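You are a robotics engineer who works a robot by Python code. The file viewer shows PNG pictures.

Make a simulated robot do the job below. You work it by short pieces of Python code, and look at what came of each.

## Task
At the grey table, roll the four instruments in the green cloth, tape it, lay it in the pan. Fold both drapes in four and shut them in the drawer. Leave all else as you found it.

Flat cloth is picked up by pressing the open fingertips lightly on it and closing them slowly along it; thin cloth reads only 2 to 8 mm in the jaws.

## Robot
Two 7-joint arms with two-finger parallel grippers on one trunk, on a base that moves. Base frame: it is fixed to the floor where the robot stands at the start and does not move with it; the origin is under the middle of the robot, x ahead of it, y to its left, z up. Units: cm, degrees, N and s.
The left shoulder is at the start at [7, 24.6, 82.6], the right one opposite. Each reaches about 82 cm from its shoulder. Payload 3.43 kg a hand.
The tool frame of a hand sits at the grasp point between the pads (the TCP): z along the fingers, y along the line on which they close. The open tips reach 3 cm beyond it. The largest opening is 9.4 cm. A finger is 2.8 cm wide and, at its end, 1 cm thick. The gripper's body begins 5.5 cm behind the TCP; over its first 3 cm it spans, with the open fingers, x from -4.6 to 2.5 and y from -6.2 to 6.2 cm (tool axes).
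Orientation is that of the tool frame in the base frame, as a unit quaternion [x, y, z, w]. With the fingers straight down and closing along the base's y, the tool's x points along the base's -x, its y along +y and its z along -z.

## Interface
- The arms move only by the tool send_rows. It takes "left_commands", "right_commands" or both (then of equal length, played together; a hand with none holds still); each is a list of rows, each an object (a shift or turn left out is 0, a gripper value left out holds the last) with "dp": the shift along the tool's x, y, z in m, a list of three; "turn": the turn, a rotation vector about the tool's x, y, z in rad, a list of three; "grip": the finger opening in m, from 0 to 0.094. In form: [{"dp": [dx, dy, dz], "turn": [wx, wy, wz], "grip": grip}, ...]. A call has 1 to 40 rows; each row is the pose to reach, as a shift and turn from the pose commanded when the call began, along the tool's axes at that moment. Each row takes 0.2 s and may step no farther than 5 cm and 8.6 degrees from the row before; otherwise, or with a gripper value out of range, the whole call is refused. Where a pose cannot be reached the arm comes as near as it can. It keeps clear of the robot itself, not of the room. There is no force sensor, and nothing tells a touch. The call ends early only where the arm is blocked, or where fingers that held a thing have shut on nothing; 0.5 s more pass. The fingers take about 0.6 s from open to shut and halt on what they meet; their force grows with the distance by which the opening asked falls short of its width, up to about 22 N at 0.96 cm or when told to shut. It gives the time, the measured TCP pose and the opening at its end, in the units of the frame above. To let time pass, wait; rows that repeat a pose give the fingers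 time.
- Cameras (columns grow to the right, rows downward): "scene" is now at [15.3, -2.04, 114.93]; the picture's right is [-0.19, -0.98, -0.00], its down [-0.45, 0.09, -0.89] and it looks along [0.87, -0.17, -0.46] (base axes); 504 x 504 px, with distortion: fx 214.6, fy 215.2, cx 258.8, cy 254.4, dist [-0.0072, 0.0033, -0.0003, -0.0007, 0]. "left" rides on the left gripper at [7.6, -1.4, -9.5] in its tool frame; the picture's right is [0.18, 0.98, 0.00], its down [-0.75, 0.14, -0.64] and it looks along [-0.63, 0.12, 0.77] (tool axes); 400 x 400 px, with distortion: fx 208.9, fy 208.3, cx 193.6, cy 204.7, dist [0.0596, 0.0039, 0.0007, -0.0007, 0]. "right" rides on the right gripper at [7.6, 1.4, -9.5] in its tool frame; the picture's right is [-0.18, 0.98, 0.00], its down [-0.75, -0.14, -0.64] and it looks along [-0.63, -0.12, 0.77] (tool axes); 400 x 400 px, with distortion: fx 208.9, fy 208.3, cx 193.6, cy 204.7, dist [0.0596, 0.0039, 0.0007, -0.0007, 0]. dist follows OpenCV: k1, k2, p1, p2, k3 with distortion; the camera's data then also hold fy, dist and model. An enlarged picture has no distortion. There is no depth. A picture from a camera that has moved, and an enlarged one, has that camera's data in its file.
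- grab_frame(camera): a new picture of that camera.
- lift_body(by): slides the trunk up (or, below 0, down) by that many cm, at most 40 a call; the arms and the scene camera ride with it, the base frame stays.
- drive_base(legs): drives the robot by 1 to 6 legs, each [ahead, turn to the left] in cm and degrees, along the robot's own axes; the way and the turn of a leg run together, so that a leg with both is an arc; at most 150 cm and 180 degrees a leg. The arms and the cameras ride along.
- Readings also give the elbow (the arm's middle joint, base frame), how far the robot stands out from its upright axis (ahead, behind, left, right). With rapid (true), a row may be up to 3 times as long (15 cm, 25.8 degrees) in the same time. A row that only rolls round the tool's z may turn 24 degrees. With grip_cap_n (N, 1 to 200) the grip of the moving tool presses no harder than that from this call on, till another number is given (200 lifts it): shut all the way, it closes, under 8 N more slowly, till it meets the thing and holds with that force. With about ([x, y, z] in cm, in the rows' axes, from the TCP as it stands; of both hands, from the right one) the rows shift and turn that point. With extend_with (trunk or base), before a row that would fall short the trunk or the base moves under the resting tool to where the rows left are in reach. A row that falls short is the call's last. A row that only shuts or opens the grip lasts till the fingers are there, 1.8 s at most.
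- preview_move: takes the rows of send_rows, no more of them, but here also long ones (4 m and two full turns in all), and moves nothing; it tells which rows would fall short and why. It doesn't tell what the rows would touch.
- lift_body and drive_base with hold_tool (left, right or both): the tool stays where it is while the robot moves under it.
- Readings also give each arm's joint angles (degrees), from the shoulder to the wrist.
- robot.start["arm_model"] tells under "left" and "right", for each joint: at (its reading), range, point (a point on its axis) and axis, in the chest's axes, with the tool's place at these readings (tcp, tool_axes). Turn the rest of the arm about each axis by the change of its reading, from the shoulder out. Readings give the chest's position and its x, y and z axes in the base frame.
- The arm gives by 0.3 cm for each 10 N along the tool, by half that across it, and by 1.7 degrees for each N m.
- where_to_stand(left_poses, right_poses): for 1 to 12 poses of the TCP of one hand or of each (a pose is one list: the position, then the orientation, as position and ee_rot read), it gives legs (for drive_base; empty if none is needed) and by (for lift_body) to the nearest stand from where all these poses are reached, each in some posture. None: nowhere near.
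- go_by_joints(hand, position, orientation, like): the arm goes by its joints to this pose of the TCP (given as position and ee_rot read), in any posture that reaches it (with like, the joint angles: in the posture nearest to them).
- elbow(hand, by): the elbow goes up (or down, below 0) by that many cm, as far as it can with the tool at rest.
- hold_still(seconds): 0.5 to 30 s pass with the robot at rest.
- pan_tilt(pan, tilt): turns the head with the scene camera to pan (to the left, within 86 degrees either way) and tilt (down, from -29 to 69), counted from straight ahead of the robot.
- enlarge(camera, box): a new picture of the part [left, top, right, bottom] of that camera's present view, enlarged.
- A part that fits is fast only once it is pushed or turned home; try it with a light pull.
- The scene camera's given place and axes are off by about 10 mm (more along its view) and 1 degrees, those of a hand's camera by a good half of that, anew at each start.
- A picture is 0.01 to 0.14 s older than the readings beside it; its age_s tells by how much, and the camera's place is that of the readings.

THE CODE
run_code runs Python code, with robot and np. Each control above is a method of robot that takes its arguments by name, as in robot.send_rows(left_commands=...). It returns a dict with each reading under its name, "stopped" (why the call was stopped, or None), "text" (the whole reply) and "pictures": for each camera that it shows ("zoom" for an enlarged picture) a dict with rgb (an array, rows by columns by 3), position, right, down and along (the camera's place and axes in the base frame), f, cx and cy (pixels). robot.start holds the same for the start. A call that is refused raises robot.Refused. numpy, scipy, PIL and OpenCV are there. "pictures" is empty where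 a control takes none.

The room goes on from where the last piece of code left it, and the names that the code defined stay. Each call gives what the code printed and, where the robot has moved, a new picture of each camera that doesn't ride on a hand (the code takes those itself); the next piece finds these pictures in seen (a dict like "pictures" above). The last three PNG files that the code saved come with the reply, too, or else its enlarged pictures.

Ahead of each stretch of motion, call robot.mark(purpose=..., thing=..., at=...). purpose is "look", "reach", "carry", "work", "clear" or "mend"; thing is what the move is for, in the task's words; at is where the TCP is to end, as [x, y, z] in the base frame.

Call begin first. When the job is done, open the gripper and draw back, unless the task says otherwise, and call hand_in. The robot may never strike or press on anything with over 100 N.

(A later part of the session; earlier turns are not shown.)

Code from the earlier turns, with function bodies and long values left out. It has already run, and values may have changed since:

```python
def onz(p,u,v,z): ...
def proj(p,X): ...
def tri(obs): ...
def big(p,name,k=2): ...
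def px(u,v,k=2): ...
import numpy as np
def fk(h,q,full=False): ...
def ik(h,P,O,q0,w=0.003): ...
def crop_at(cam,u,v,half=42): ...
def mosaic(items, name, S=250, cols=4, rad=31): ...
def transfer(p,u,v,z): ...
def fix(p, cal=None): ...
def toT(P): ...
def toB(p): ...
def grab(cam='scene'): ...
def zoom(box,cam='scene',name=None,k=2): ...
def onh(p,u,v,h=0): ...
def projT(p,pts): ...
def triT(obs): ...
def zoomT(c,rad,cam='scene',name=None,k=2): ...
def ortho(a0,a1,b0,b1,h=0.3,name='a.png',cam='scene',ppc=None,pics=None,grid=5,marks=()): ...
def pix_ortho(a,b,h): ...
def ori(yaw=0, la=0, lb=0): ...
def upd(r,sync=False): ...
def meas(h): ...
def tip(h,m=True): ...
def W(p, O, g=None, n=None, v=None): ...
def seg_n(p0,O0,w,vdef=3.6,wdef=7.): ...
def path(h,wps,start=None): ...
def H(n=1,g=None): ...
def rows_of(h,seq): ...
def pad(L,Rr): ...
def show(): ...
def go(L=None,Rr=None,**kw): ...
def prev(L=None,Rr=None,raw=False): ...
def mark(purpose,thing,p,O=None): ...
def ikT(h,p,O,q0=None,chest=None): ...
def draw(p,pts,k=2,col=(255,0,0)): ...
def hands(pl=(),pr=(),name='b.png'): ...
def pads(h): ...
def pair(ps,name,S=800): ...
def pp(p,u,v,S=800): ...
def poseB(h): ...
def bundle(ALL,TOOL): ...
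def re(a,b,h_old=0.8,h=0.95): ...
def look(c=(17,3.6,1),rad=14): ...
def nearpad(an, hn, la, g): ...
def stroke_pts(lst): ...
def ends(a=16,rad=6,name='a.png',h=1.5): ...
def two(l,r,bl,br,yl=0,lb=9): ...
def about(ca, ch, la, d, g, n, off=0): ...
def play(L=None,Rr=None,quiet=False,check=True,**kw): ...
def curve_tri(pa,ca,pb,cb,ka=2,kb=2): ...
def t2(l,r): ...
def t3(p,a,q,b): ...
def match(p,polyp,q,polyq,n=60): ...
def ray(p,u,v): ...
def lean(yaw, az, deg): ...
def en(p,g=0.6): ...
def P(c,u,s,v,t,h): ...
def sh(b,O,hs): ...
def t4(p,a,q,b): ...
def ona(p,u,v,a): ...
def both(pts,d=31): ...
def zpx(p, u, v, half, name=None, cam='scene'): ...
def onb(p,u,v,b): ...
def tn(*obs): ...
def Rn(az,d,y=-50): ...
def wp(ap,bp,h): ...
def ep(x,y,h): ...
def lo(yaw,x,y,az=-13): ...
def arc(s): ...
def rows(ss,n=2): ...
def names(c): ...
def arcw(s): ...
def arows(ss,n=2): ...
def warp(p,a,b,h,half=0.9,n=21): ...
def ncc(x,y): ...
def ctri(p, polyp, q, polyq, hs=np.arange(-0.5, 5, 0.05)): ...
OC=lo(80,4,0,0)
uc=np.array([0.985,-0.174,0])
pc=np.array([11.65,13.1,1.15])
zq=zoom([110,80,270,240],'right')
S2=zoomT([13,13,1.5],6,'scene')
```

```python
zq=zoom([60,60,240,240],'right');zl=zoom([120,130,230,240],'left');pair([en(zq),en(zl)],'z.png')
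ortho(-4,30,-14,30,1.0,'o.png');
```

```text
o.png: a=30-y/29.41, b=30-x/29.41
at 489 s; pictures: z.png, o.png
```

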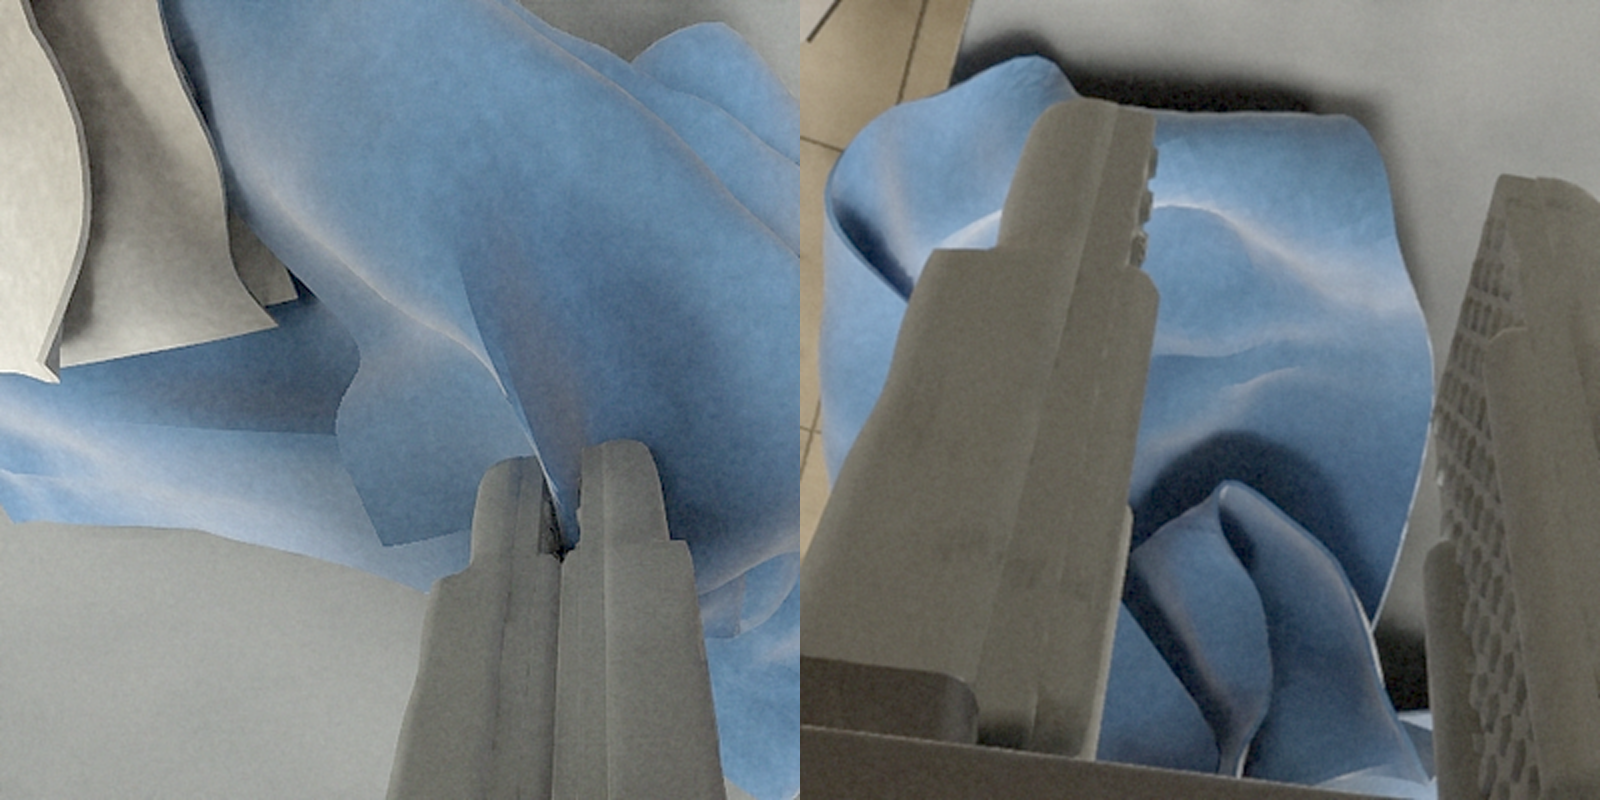

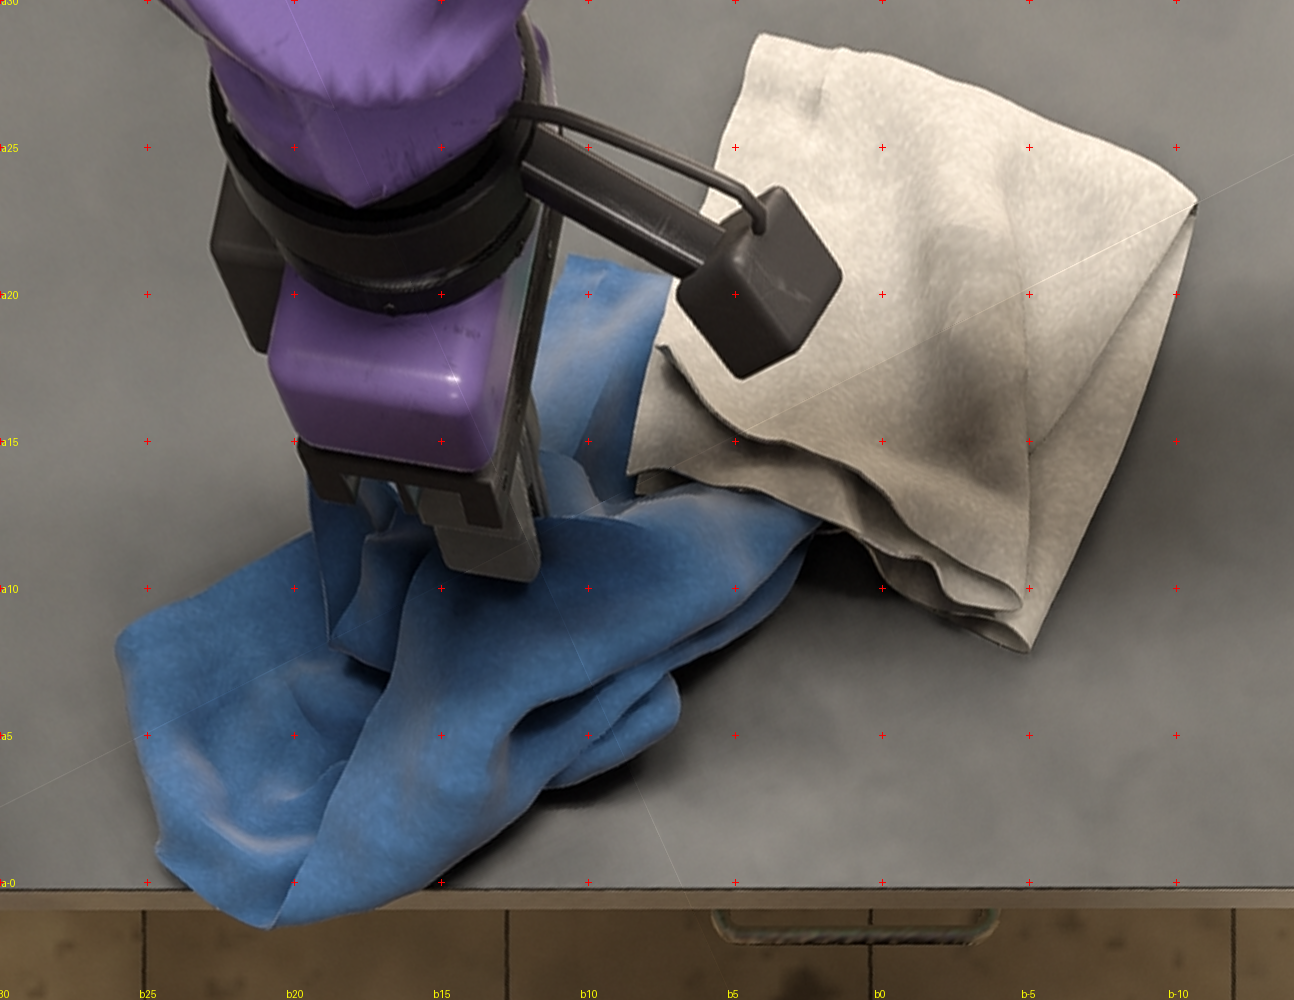

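```python
mark('mend','blue drape',[11.5,11.5,8.5],OC)
try: go(None,[W([11.2,12.0,4.2],OC,n=3),W([11.6,11.9,4.2],OC,g=3.2,n=3),W([11.5,10.5,9],OC,n=3)])
except Exception as e: print('EXC',e)
zq=zoom([80,70,280,270],'right');pair([en(zq)],'z.png')
z1=zoomT([11,13,2],13,'scene','z1.png')
```

```text
L tip [ 3.58 30.38 12.91] err [ 0.02 -0.03 -0.  ] rot 0.2 grip 2.99 q [113.8, 52.3, 69.3, 122.4, -52.4, -88.6, -9.6] el [-25.  52.  39.]
R tip [11.52 10.43  9.05] err [ 0.02 -0.07  0.05] rot 0.2 grip 3.17 q [116.9, 30.9, 60.5, 113.9, -46.8, -79.6, 40.4] el [ 15. -21.  43.]
t 491.4 chest [-28.63  -0.66  32.23]
at 491 s; pictures: scene, z.png, z1.png
```

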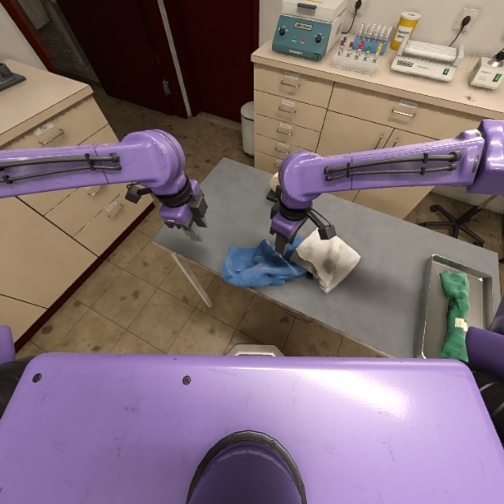

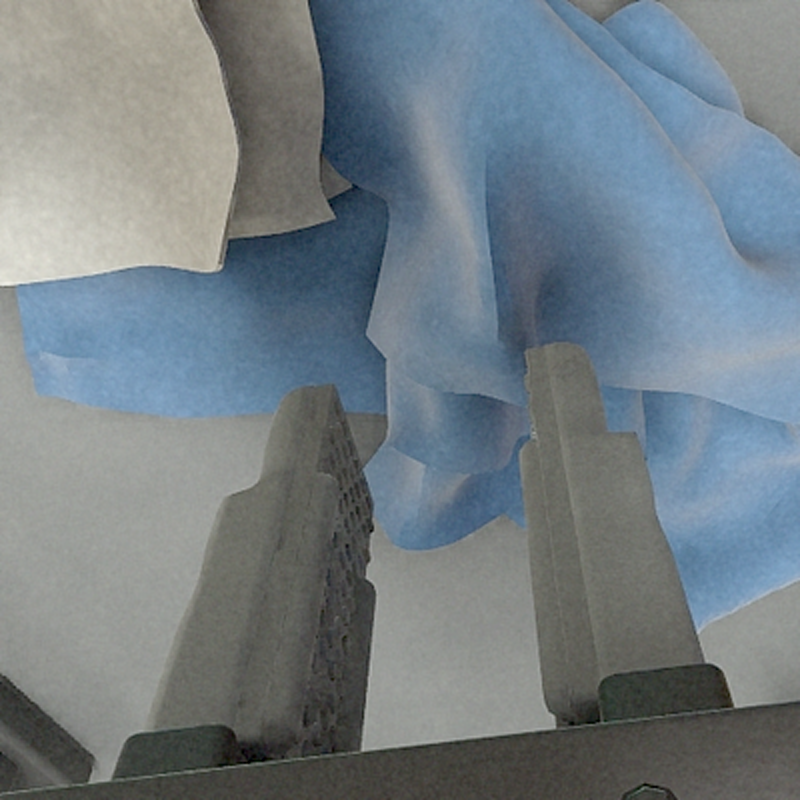

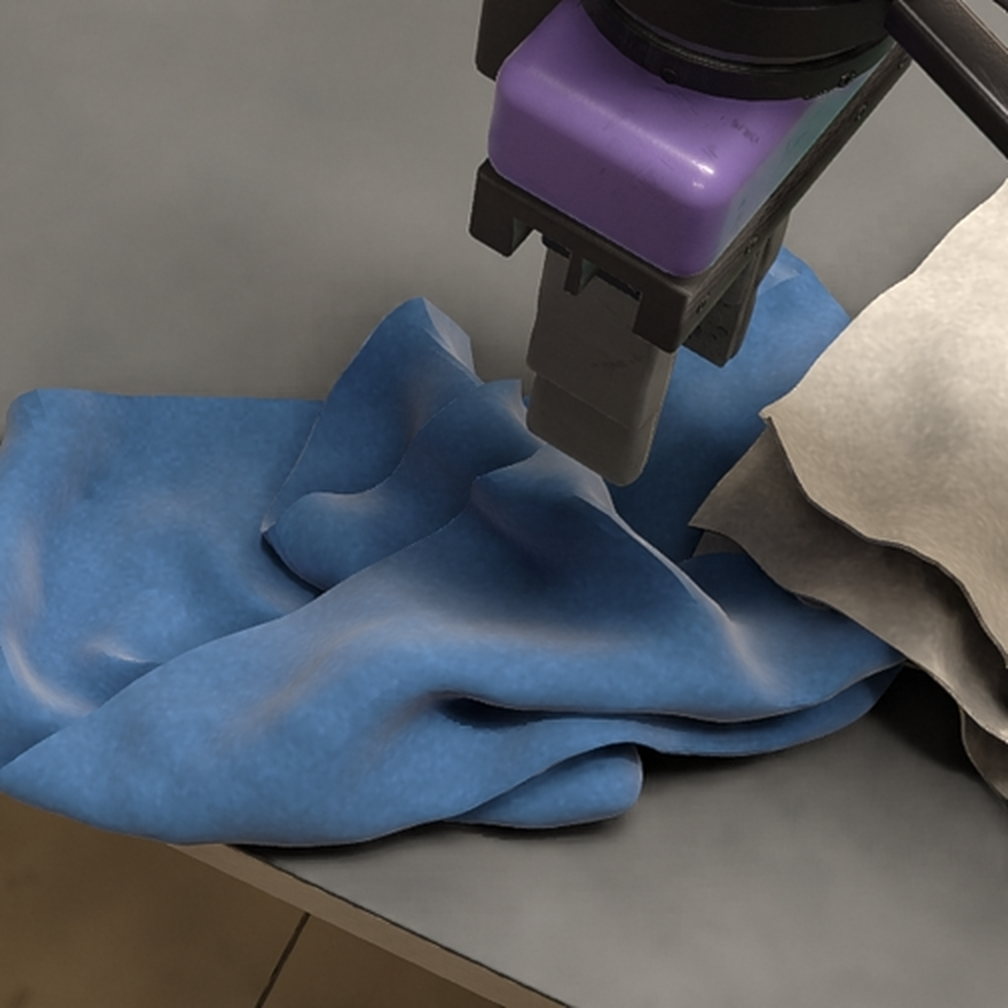

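```python
zq=zoom([140,100,230,190],'right');zl=zoom([140,170,230,250],'left');pair([en(zq),en(zl)],'z.png')
S2=zoomT([12.5,11.5,3],4,'scene');pair([en(S2)],'z2.png')
u=(367,333);zq0=zoom([80,70,280,270],'right')
for h in (1,2,3,4):
    X=onh(zq0,*pp(zq0,*u),h);print(X.round(2),np.round(np.array(projT(S2,X))*800/504),np.round(np.array(projT(zl,X))*2))
```

```text
[13.67 11.52  1.  ] [[409. 404.]] [[516. 525.]]
[13.46 11.09  2.  ] [[437. 393.]] [[501. 573.]]
[13.26 10.66  3.  ] [[465. 382.]] [[486. 623.]]
[13.05 10.24  4.  ] [[495. 371.]] [[470. 674.]]
at 491 s; pictures: z.png, z2.png
```

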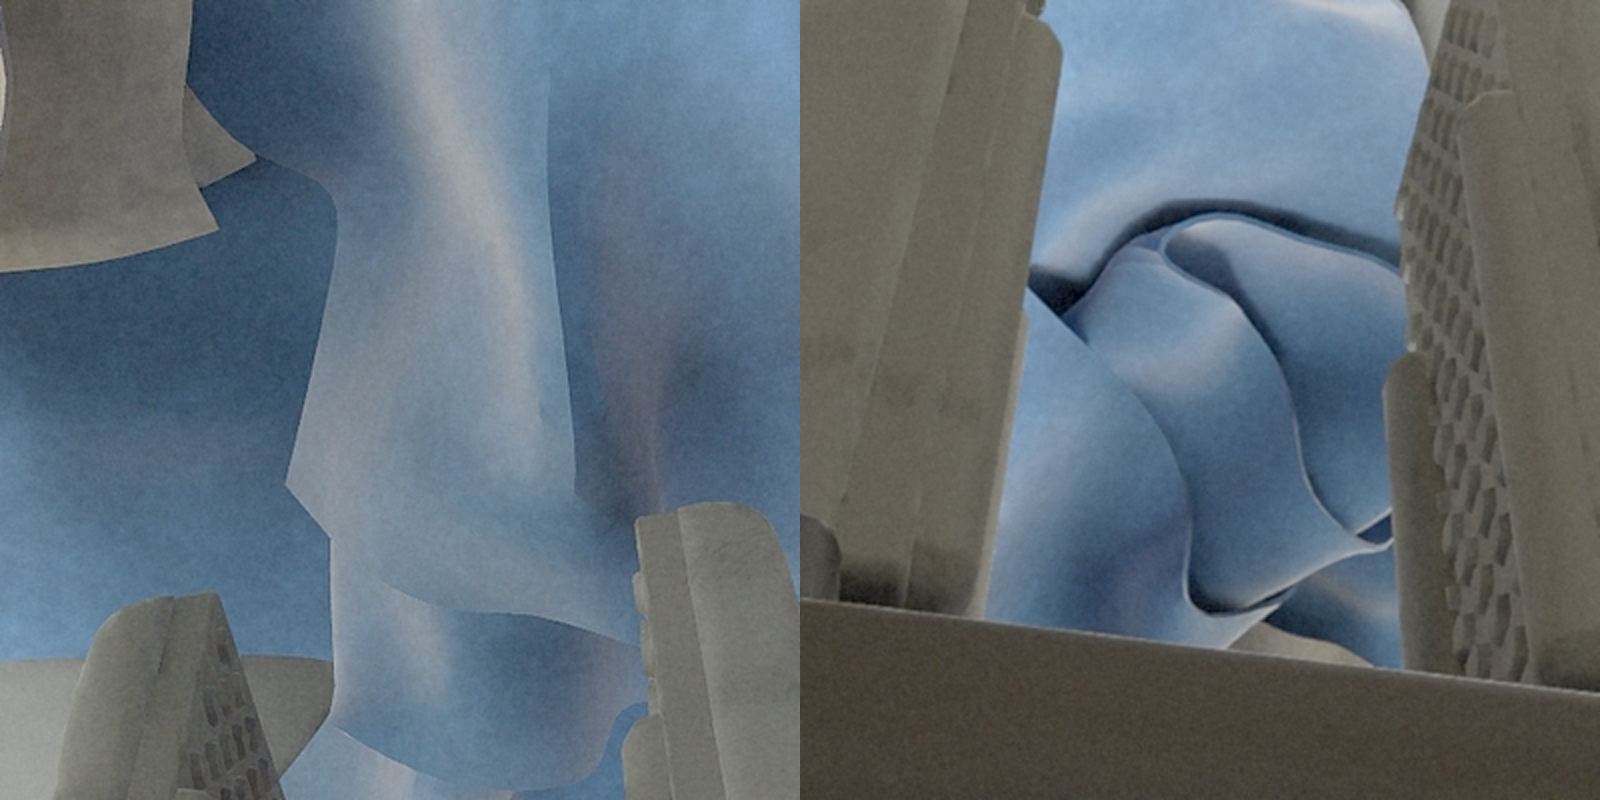

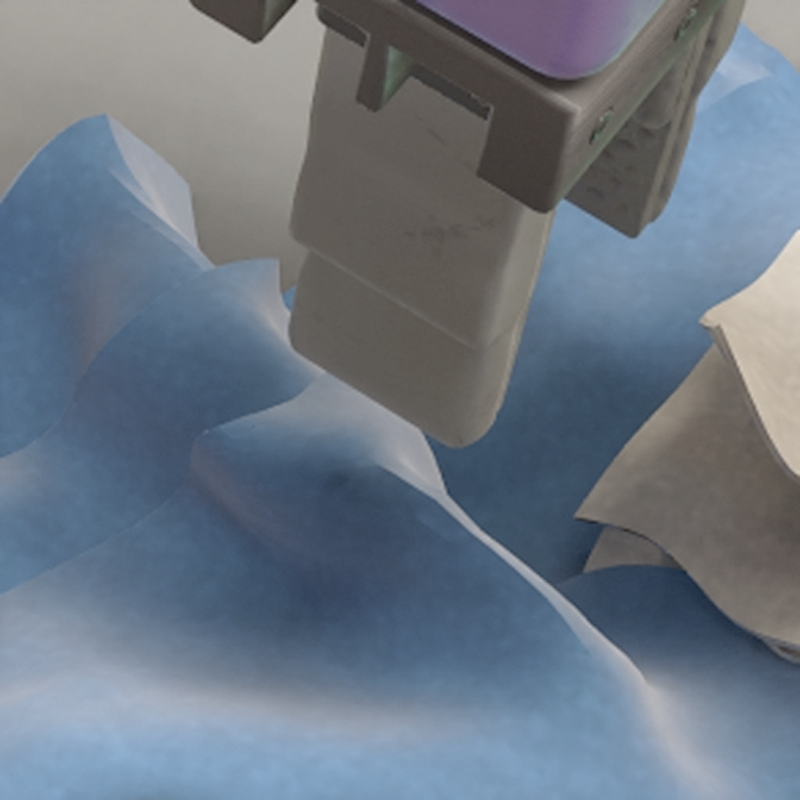

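```python
print('C2',t4(zq,(287,486),zl,(480,603)))
print('crest')
ctri(zq,[(575,480),(572,420),(560,340),(550,250),(548,120)],S2,[(378,465),(450,512),(530,580),(600,650),(650,700)],hs=np.arange(0,6,.05))
print('link edge')
ctri(zq,[(305,400),(335,280),(335,210),(290,170)],S2,[(425,425),(445,490),(520,555),(560,585),(620,565),(690,570)],hs=np.arange(0,6,.05))
print('C2-C4 edge')
ctri(zq,[(330,540),(385,582),(450,610),(540,618),(630,640)],S2,[(325,375),(270,408),(205,432),(190,480),(100,540),(0,590)],hs=np.arange(0,6,.05))
print('lower fold',t4(zq,(332,725),S2,(279,259)))
ctri(zq,[(400,760),(480,790),(570,780),(610,740)],S2,[(279,259),(215,268),(150,310),(90,370),(50,435),(0,455)],hs=np.arange(0,6,.05))
```

```text
C2 (array([13.22, 10.81,  2.66]), [0.14, 0.14])
crest
(575, 480) [10.17 10.8   5.25] 0.7
(572, 420) [ 9.98 10.12  5.4 ] 0.3
(560, 340) [9.83 9.38 5.3 ] 0.5
(550, 250) [9.64 8.6  5.15] 0.8
(548, 120) [9.28 7.56 5.  ] 0.3
link edge
(305, 400) [13.11 10.79  0.65] 0.1
(335, 280) [12.12  9.42  1.15] 1.0
(335, 210) [11.78  8.65  1.35] 0.3
(290, 170) [12.2   8.35  0.35] 0.2
C2-C4 edge
(330, 540) [13.71 12.92 -0.  ] 10.8
(385, 582) [12.94 12.78  1.95] 0.2
(450, 610) [12.07 12.47  3.75] 2.1
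(540, 618) [11.14 12.8   4.05] 0.5
(630, 640) [10.3  13.56  3.9 ] 0.5
lower fold (array([14.21, 14.05,  2.55]), [0.0, 0.0])
(400, 760) [13.62 14.84  2.6 ] 0.5
(480, 790) [12.55 14.57  4.25] 0.2
(570, 780) [11.59 15.25  3.7 ] 0.6
(610, 740) [11.09 15.83  2.3 ] 0.4
at 491 s; pictures: none, as the robot has not moved
```

```python
OC=lo(75,0,0,0);pc=np.array([9.95,10.0,4.15])
mark('mend','blue drape',pc,OC)
try:
    go(None,[W(pc+[0,0,2],OC,g=3.0,n=2),W(pc,OC,n=2),W(pc+[0,0,0.0],OC,g=0,n=1),H(1)])
    go(None,[W([8.8,9.5,7.5],OC,n=3)])
except Exception as e: print('EXC',e)
zq=zoom([80,70,280,270],'right');zl=zoom([140,170,230,250],'left');pair([en(zq),en(zl)],'z.png')
z1=zoomT([11,13,2],13,'scene','z1.png')
```

```text
L tip [ 3.6  30.39 12.91] err [ 0.03 -0.01 -0.  ] rot 0.2 grip 2.99 q [113.8, 52.3, 69.3, 122.4, -52.3, -88.7, -9.6] el [-25.  52.  39.]
R tip [ 9.99 10.    4.13] err [ 0.04 -0.   -0.02] rot 0.3 grip 0.24 q [114.4, 27.5, 56.0, 118.0, -59.4, -71.9, 51.7] el [ 16. -19.  42.]
t 493.3 chest [-28.61  -0.64  32.2 ]
L tip [ 3.58 30.38 12.91] err [ 0.02 -0.03 -0.  ] rot 0.2 grip 2.99 q [113.8, 52.3, 69.3, 122.4, -52.3, -88.7, -9.6] el [-25.  52.  39.]
R tip [8.79 9.44 7.49] err [-0.01 -0.06 -0.01] rot 0.3 grip 0.24 q [119.8, 28.9, 57.3, 121.5, -54.1, -74.0, 52.7] el [ 15. -20.  44.]
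t 494.4 chest [-28.62  -0.64  32.2 ]
at 494 s; pictures: scene, z.png, z1.png
```

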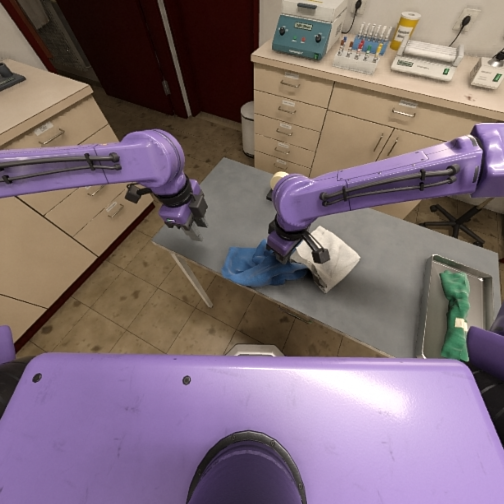

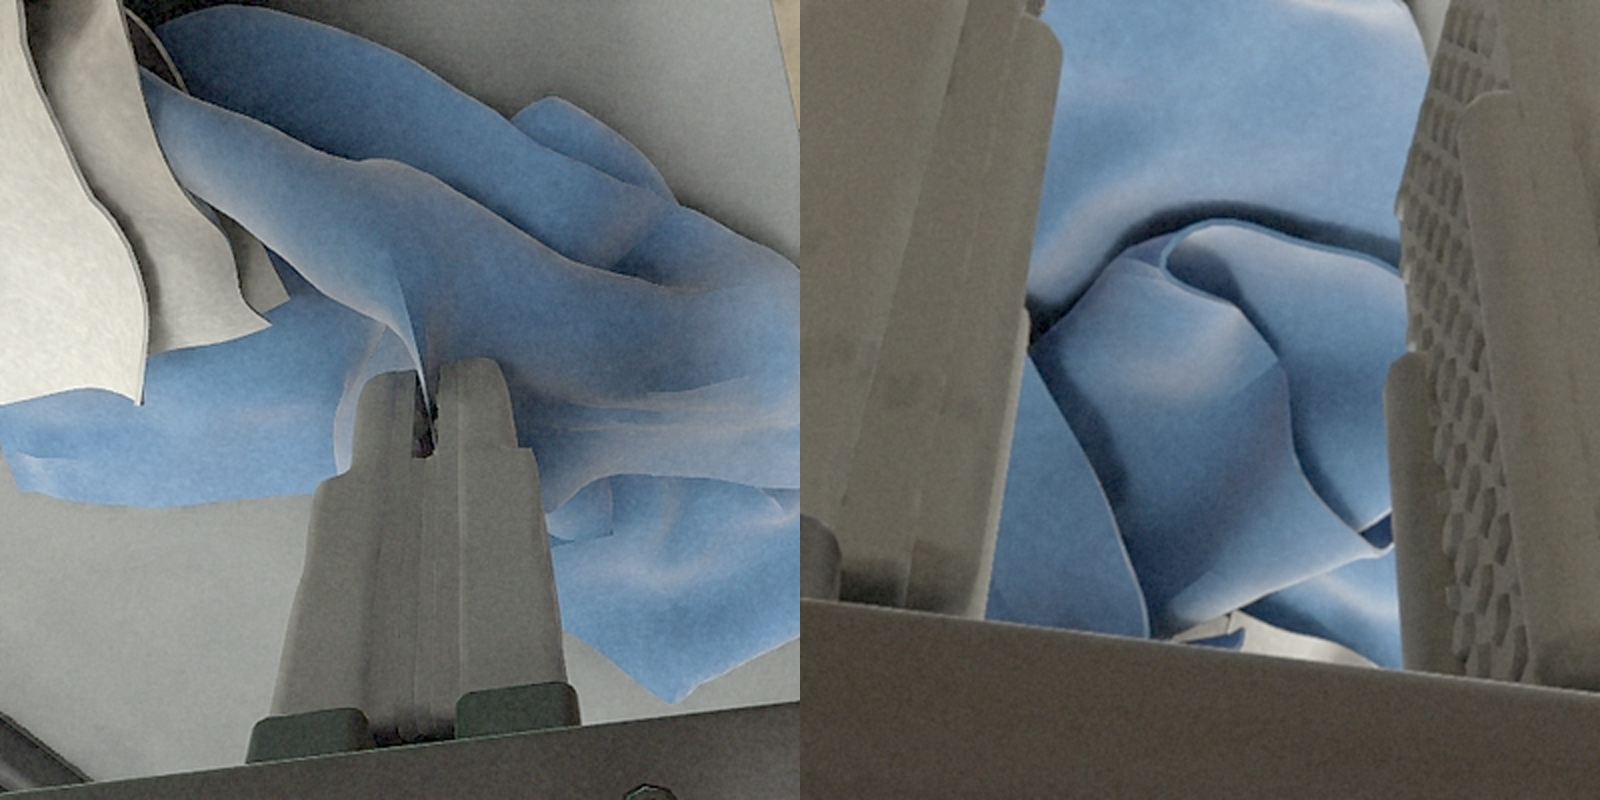

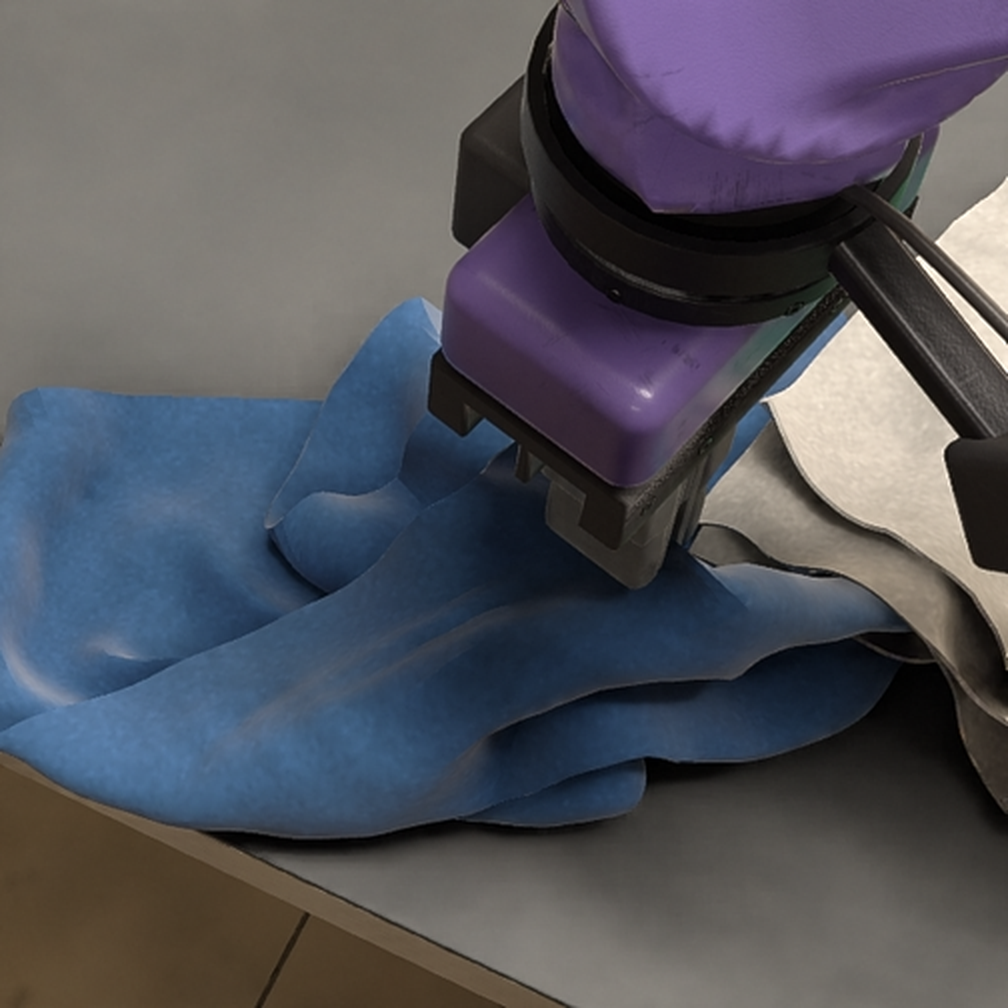

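```python
mark('work','blue drape',[0,5,6],OC)
try: go(None,[W([6,7.5,7.2],OC,n=3),W([3,5.5,6.5],lo(72,-5,0,0),n=3)])
except Exception as e: print('EXC',e)
zq=zoom([0,0,300,300],'right');pair([en(zq)],'z.png')
z1=zoomT([11,6,2],14,'scene','z1.png')
```

```text
L tip [ 3.57 30.39 12.91] err [ 0.   -0.02  0.  ] rot 0.0 grip 2.99 q [113.8, 52.3, 69.3, 122.4, -52.4, -88.6, -9.6] el [-25.  52.  39.]
R tip [3.06 5.49 6.52] err [ 0.06 -0.01  0.02] rot 0.2 grip 0.24 q [124.6, 27.5, 55.2, 136.9, -64.5, -70.4, 72.1] el [ 14. -20.  46.]
t 496.1 chest [-28.64  -0.64  32.26]
at 496 s; pictures: scene, z.png, z1.png
```

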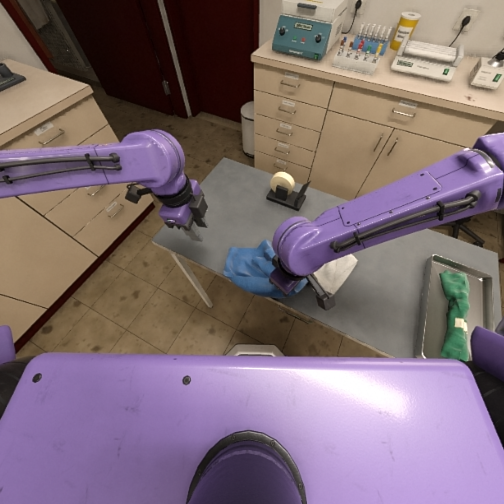

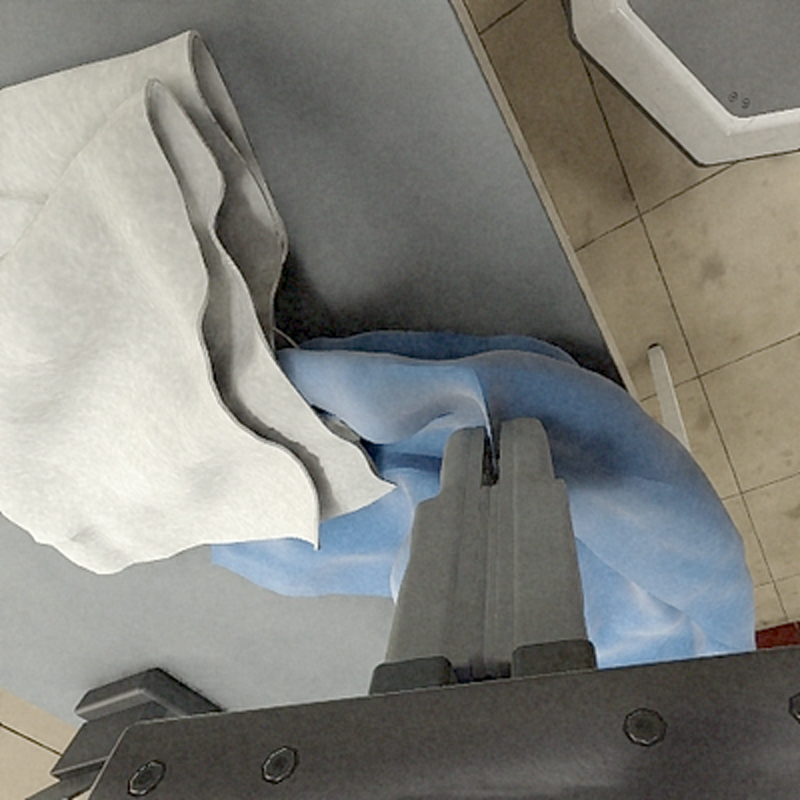

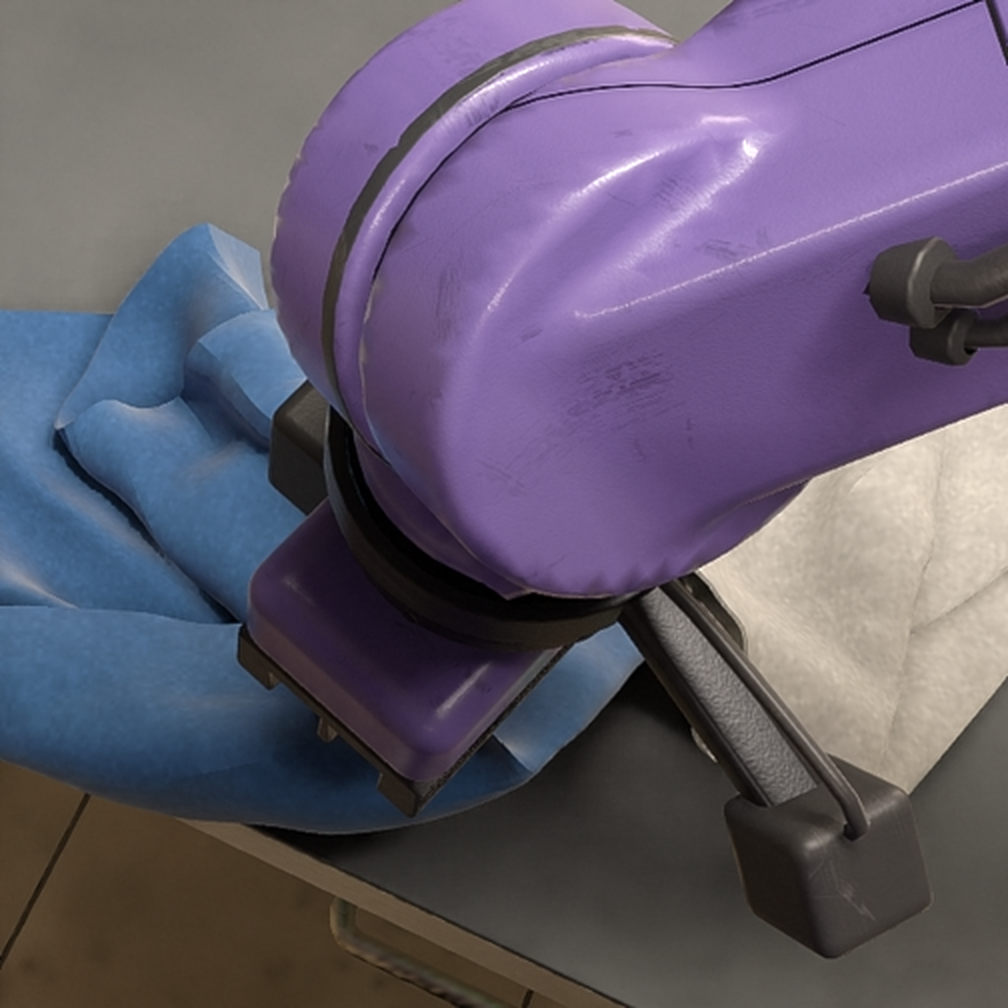

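```python
for nm,u,h in [('near fold',(192,32),0.6),('top near fold',(150,80),2),('inner corner',(395,487),2.2),('top corner',(318,548),3.5),('far fold corner',(100,572),1.8),('C3',(213,560),0.2),('tip',(280,352),3)]:
    print(nm,onh(zq,*pp(zq,*u),h).round(1))
z2=zoom([85,105,175,195],'right');pair([en(z2)],'z.png')
```

```text
near fold [ 6.1 -6.1  0.6]
top near fold [ 7.1 -5.7  2. ]
inner corner [9.  6.9 2.2]
top corner [12.7  7.3  3.5]
far fold corner [25.   5.   1.8]
C3 [21.2  7.6  0.2]
tip [8.6 0.8 3. ]
at 496 s; pictures: z.png
```

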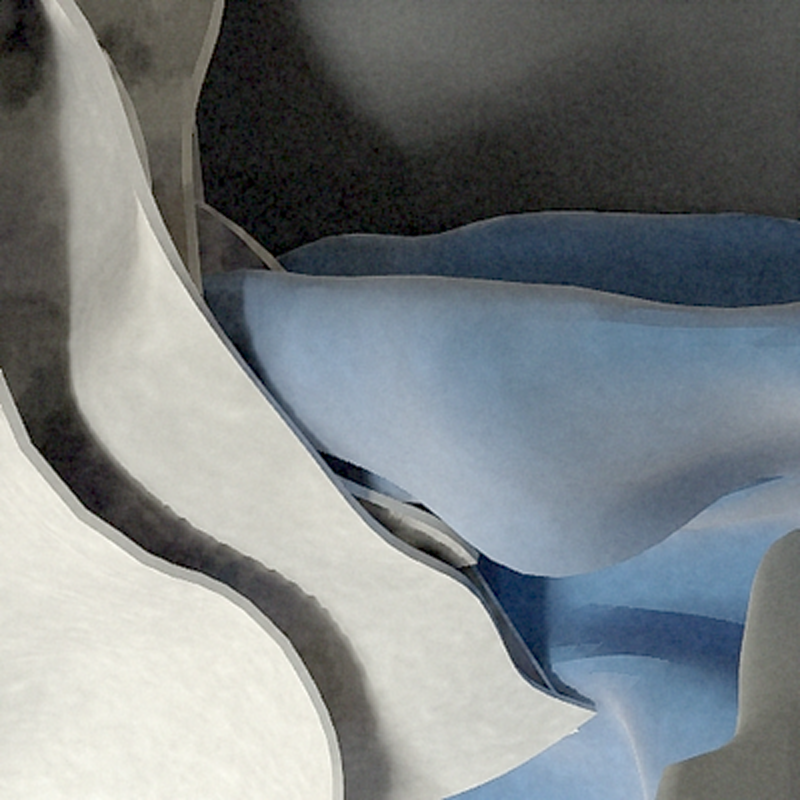

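```python
OP=lean(-85,95,8);pp_=np.array([17.5,-1.0,0.42])
print(ikT('left',pp_,OP),ikT('left',pp_+[6,-1.5,0],OP))
mark('reach','white drape',pp_,OP)
Lw=[W([17,22,13],lean(-80,95,12),n=6),W([19.5,6,9],lean(-85,95,12),n=6),W(pp_+[0,0,5],OP,n=4)]
go(Lw,None)
pl,pr=hands(name='b.png')
```

```text
(array([ 89.6 , -16.07,  72.08,  64.84, -55.71, -79.13,  -9.64]), np.float64(0.0040164467937621046), array([-3.9 , 26.55, 31.17])) (array([ 75.86, -23.  ,  89.87,  45.22, -70.46, -91.95, -15.05]), np.float64(1.7793271962335027), array([-4.56, 22.55, 26.04]))
L tip [17.56 -1.    5.4 ] err [ 0.06  0.   -0.02] rot 0.4 grip 2.99 q [97.7, -15.5, 72.7, 67.6, -48.1, -81.2, -8.4] el [-4. 27. 35.]
R tip [3.03 5.45 6.48] err [ 0.03 -0.05 -0.02] rot 0.3 grip 0.24 q [124.7, 27.5, 55.2, 136.9, -64.3, -70.4, 72.0] el [ 14. -20.  46.]
t 499.9 chest [-28.6   -0.68  32.2 ]
at 500 s; pictures: scene, b.png
```

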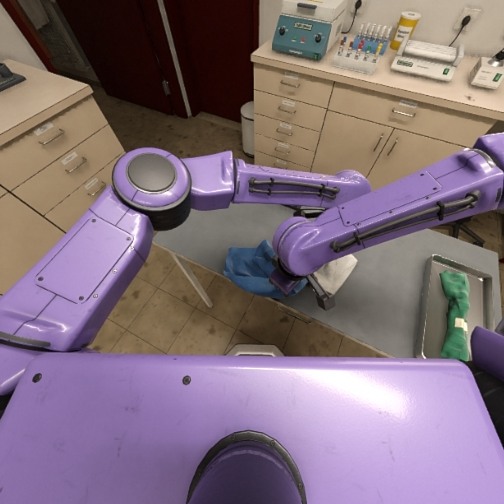

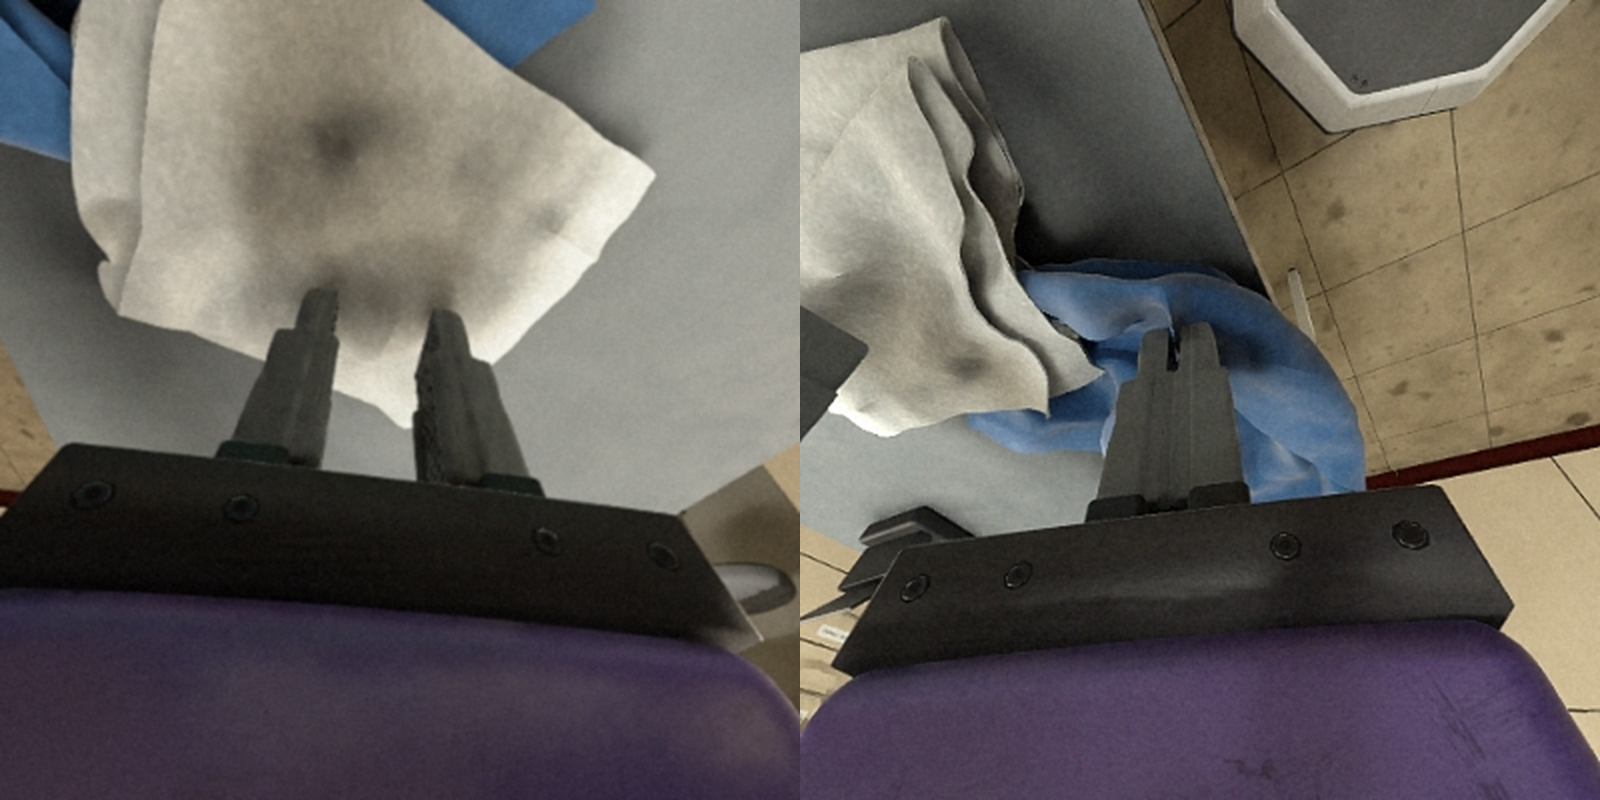

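```python
mark('work','white drape',pp_+[3,-0.5,0],OP)
try:
    go([W(pp_+[0,0,1.2],OP,n=3),W(pp_+[0,0,-0.1],OP,n=3),H(1)],None)
    go([W(pp_+[3,-0.6,-0.1],lean(-85,95,10),n=5)],None)
except Exception as e: print('EXC',e)
pl,pr=hands(name='b.png');z2=zoom([70,95,190,215],'right');pair([en(z2)],'z.png')
```

```text
L tip [17.58 -0.99  0.52] err [0.08 0.01 0.2 ] rot 0.3 grip 2.99 q [93.0, -17.4, 68.3, 64.6, -51.5, -76.0, -11.4] el [-4. 26. 32.]
R tip [2.99 5.48 6.51] err [-0.01 -0.02  0.01] rot 0.2 grip 0.24 q [124.6, 27.5, 55.2, 136.9, -64.3, -70.3, 72.0] el [ 14. -20.  46.]
t 501.4 chest [-28.68  -0.66  32.22]
L tip [20.4  -1.56  0.53] err [-0.1   0.04  0.21] rot 0.3 grip 2.99 q [89.8, -21.2, 69.4, 53.5, -49.2, -77.7, -17.6] el [-4. 24. 31.]
R tip [2.99 5.49 6.49] err [-0.01 -0.01 -0.01] rot 0.2 grip 0.24 q [124.6, 27.5, 55.2, 136.9, -64.4, -70.4, 72.0] el [ 14. -20.  46.]
t 503.0 chest [-28.7   -0.64  32.21]
at 504 s; pictures: scene, b.png, z.png
```

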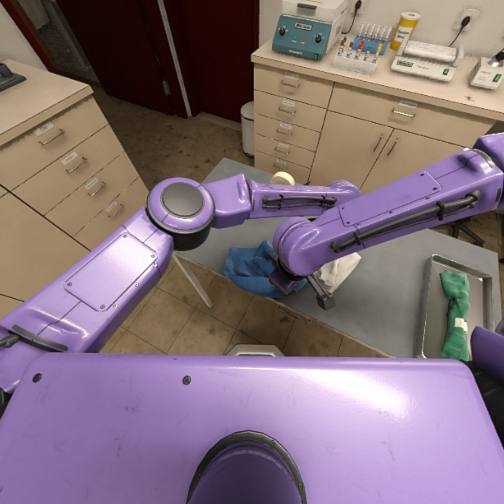

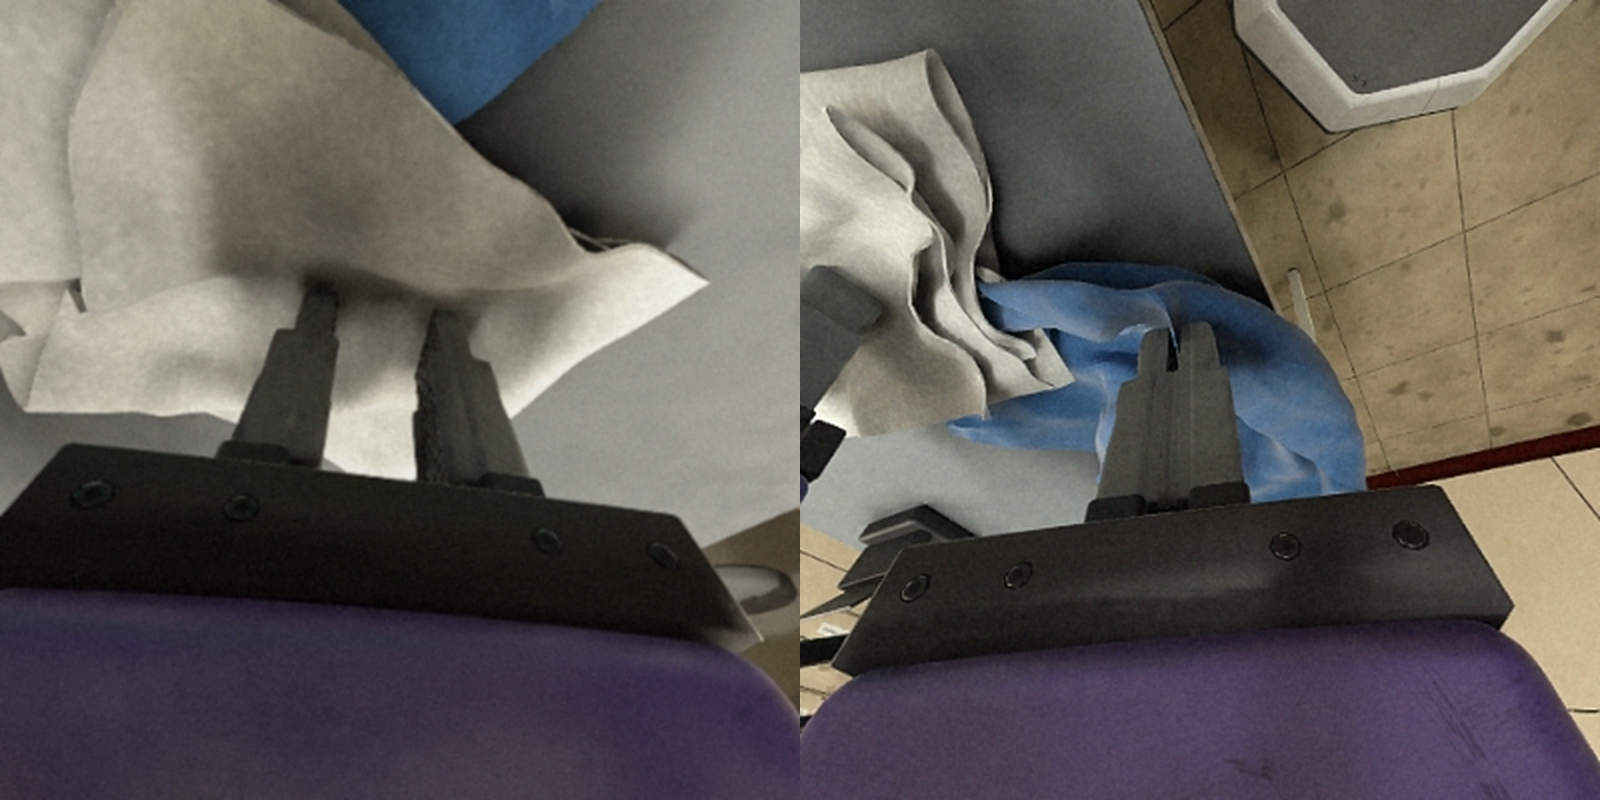

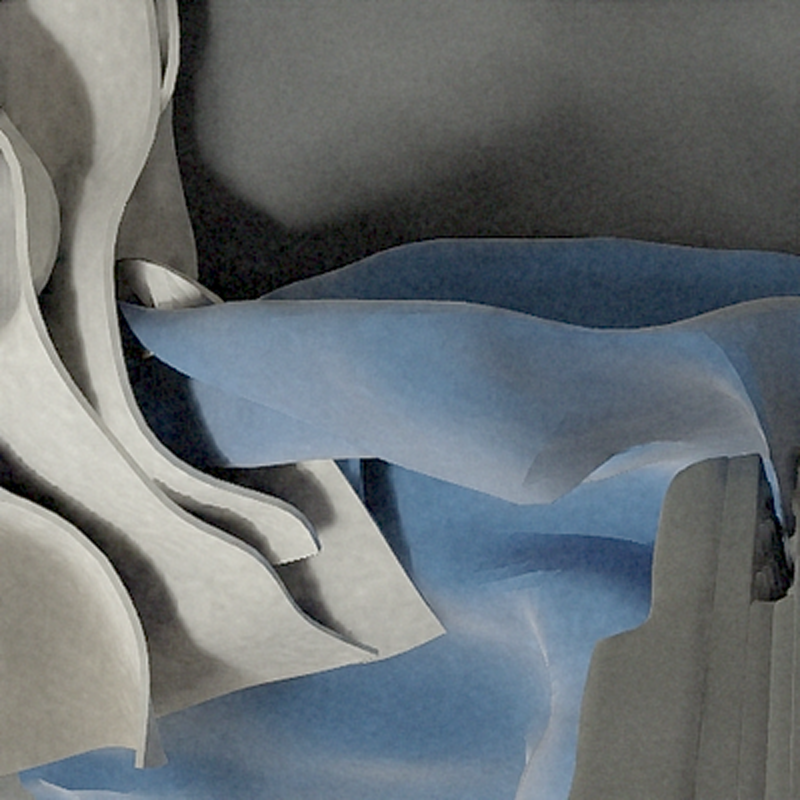

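```python
try:
    go([W(pp_+[5.3,-0.3,0.0],lean(-85,105,16),n=6)],[W([0.8,7.5,5.5],lo(68,-3,0,0),n=6)])
except Exception as e: print('EXC',e)
pl,pr=hands(name='b.png');z2=zoom([50,70,200,220],'right');pair([en(z2)],'z.png')
```

```text
L tip [22.74 -1.3   0.71] err [-0.06  0.    0.29] rot 0.6 grip 3.06 q [86.2, -18.7, 73.7, 51.4, -53.3, -74.2, -23.7] el [-4. 25. 30.]
R tip [0.9 7.4 5.5] err [ 0.1 -0.1 -0. ] rot 0.4 grip 0.24 q [122.4, 21.4, 56.8, 134.3, -64.2, -67.8, 78.3] el [ 14. -17.  46.]
t 508.4 chest [-28.66  -0.68  32.26]
at 508 s; pictures: scene, b.png, z.png
```

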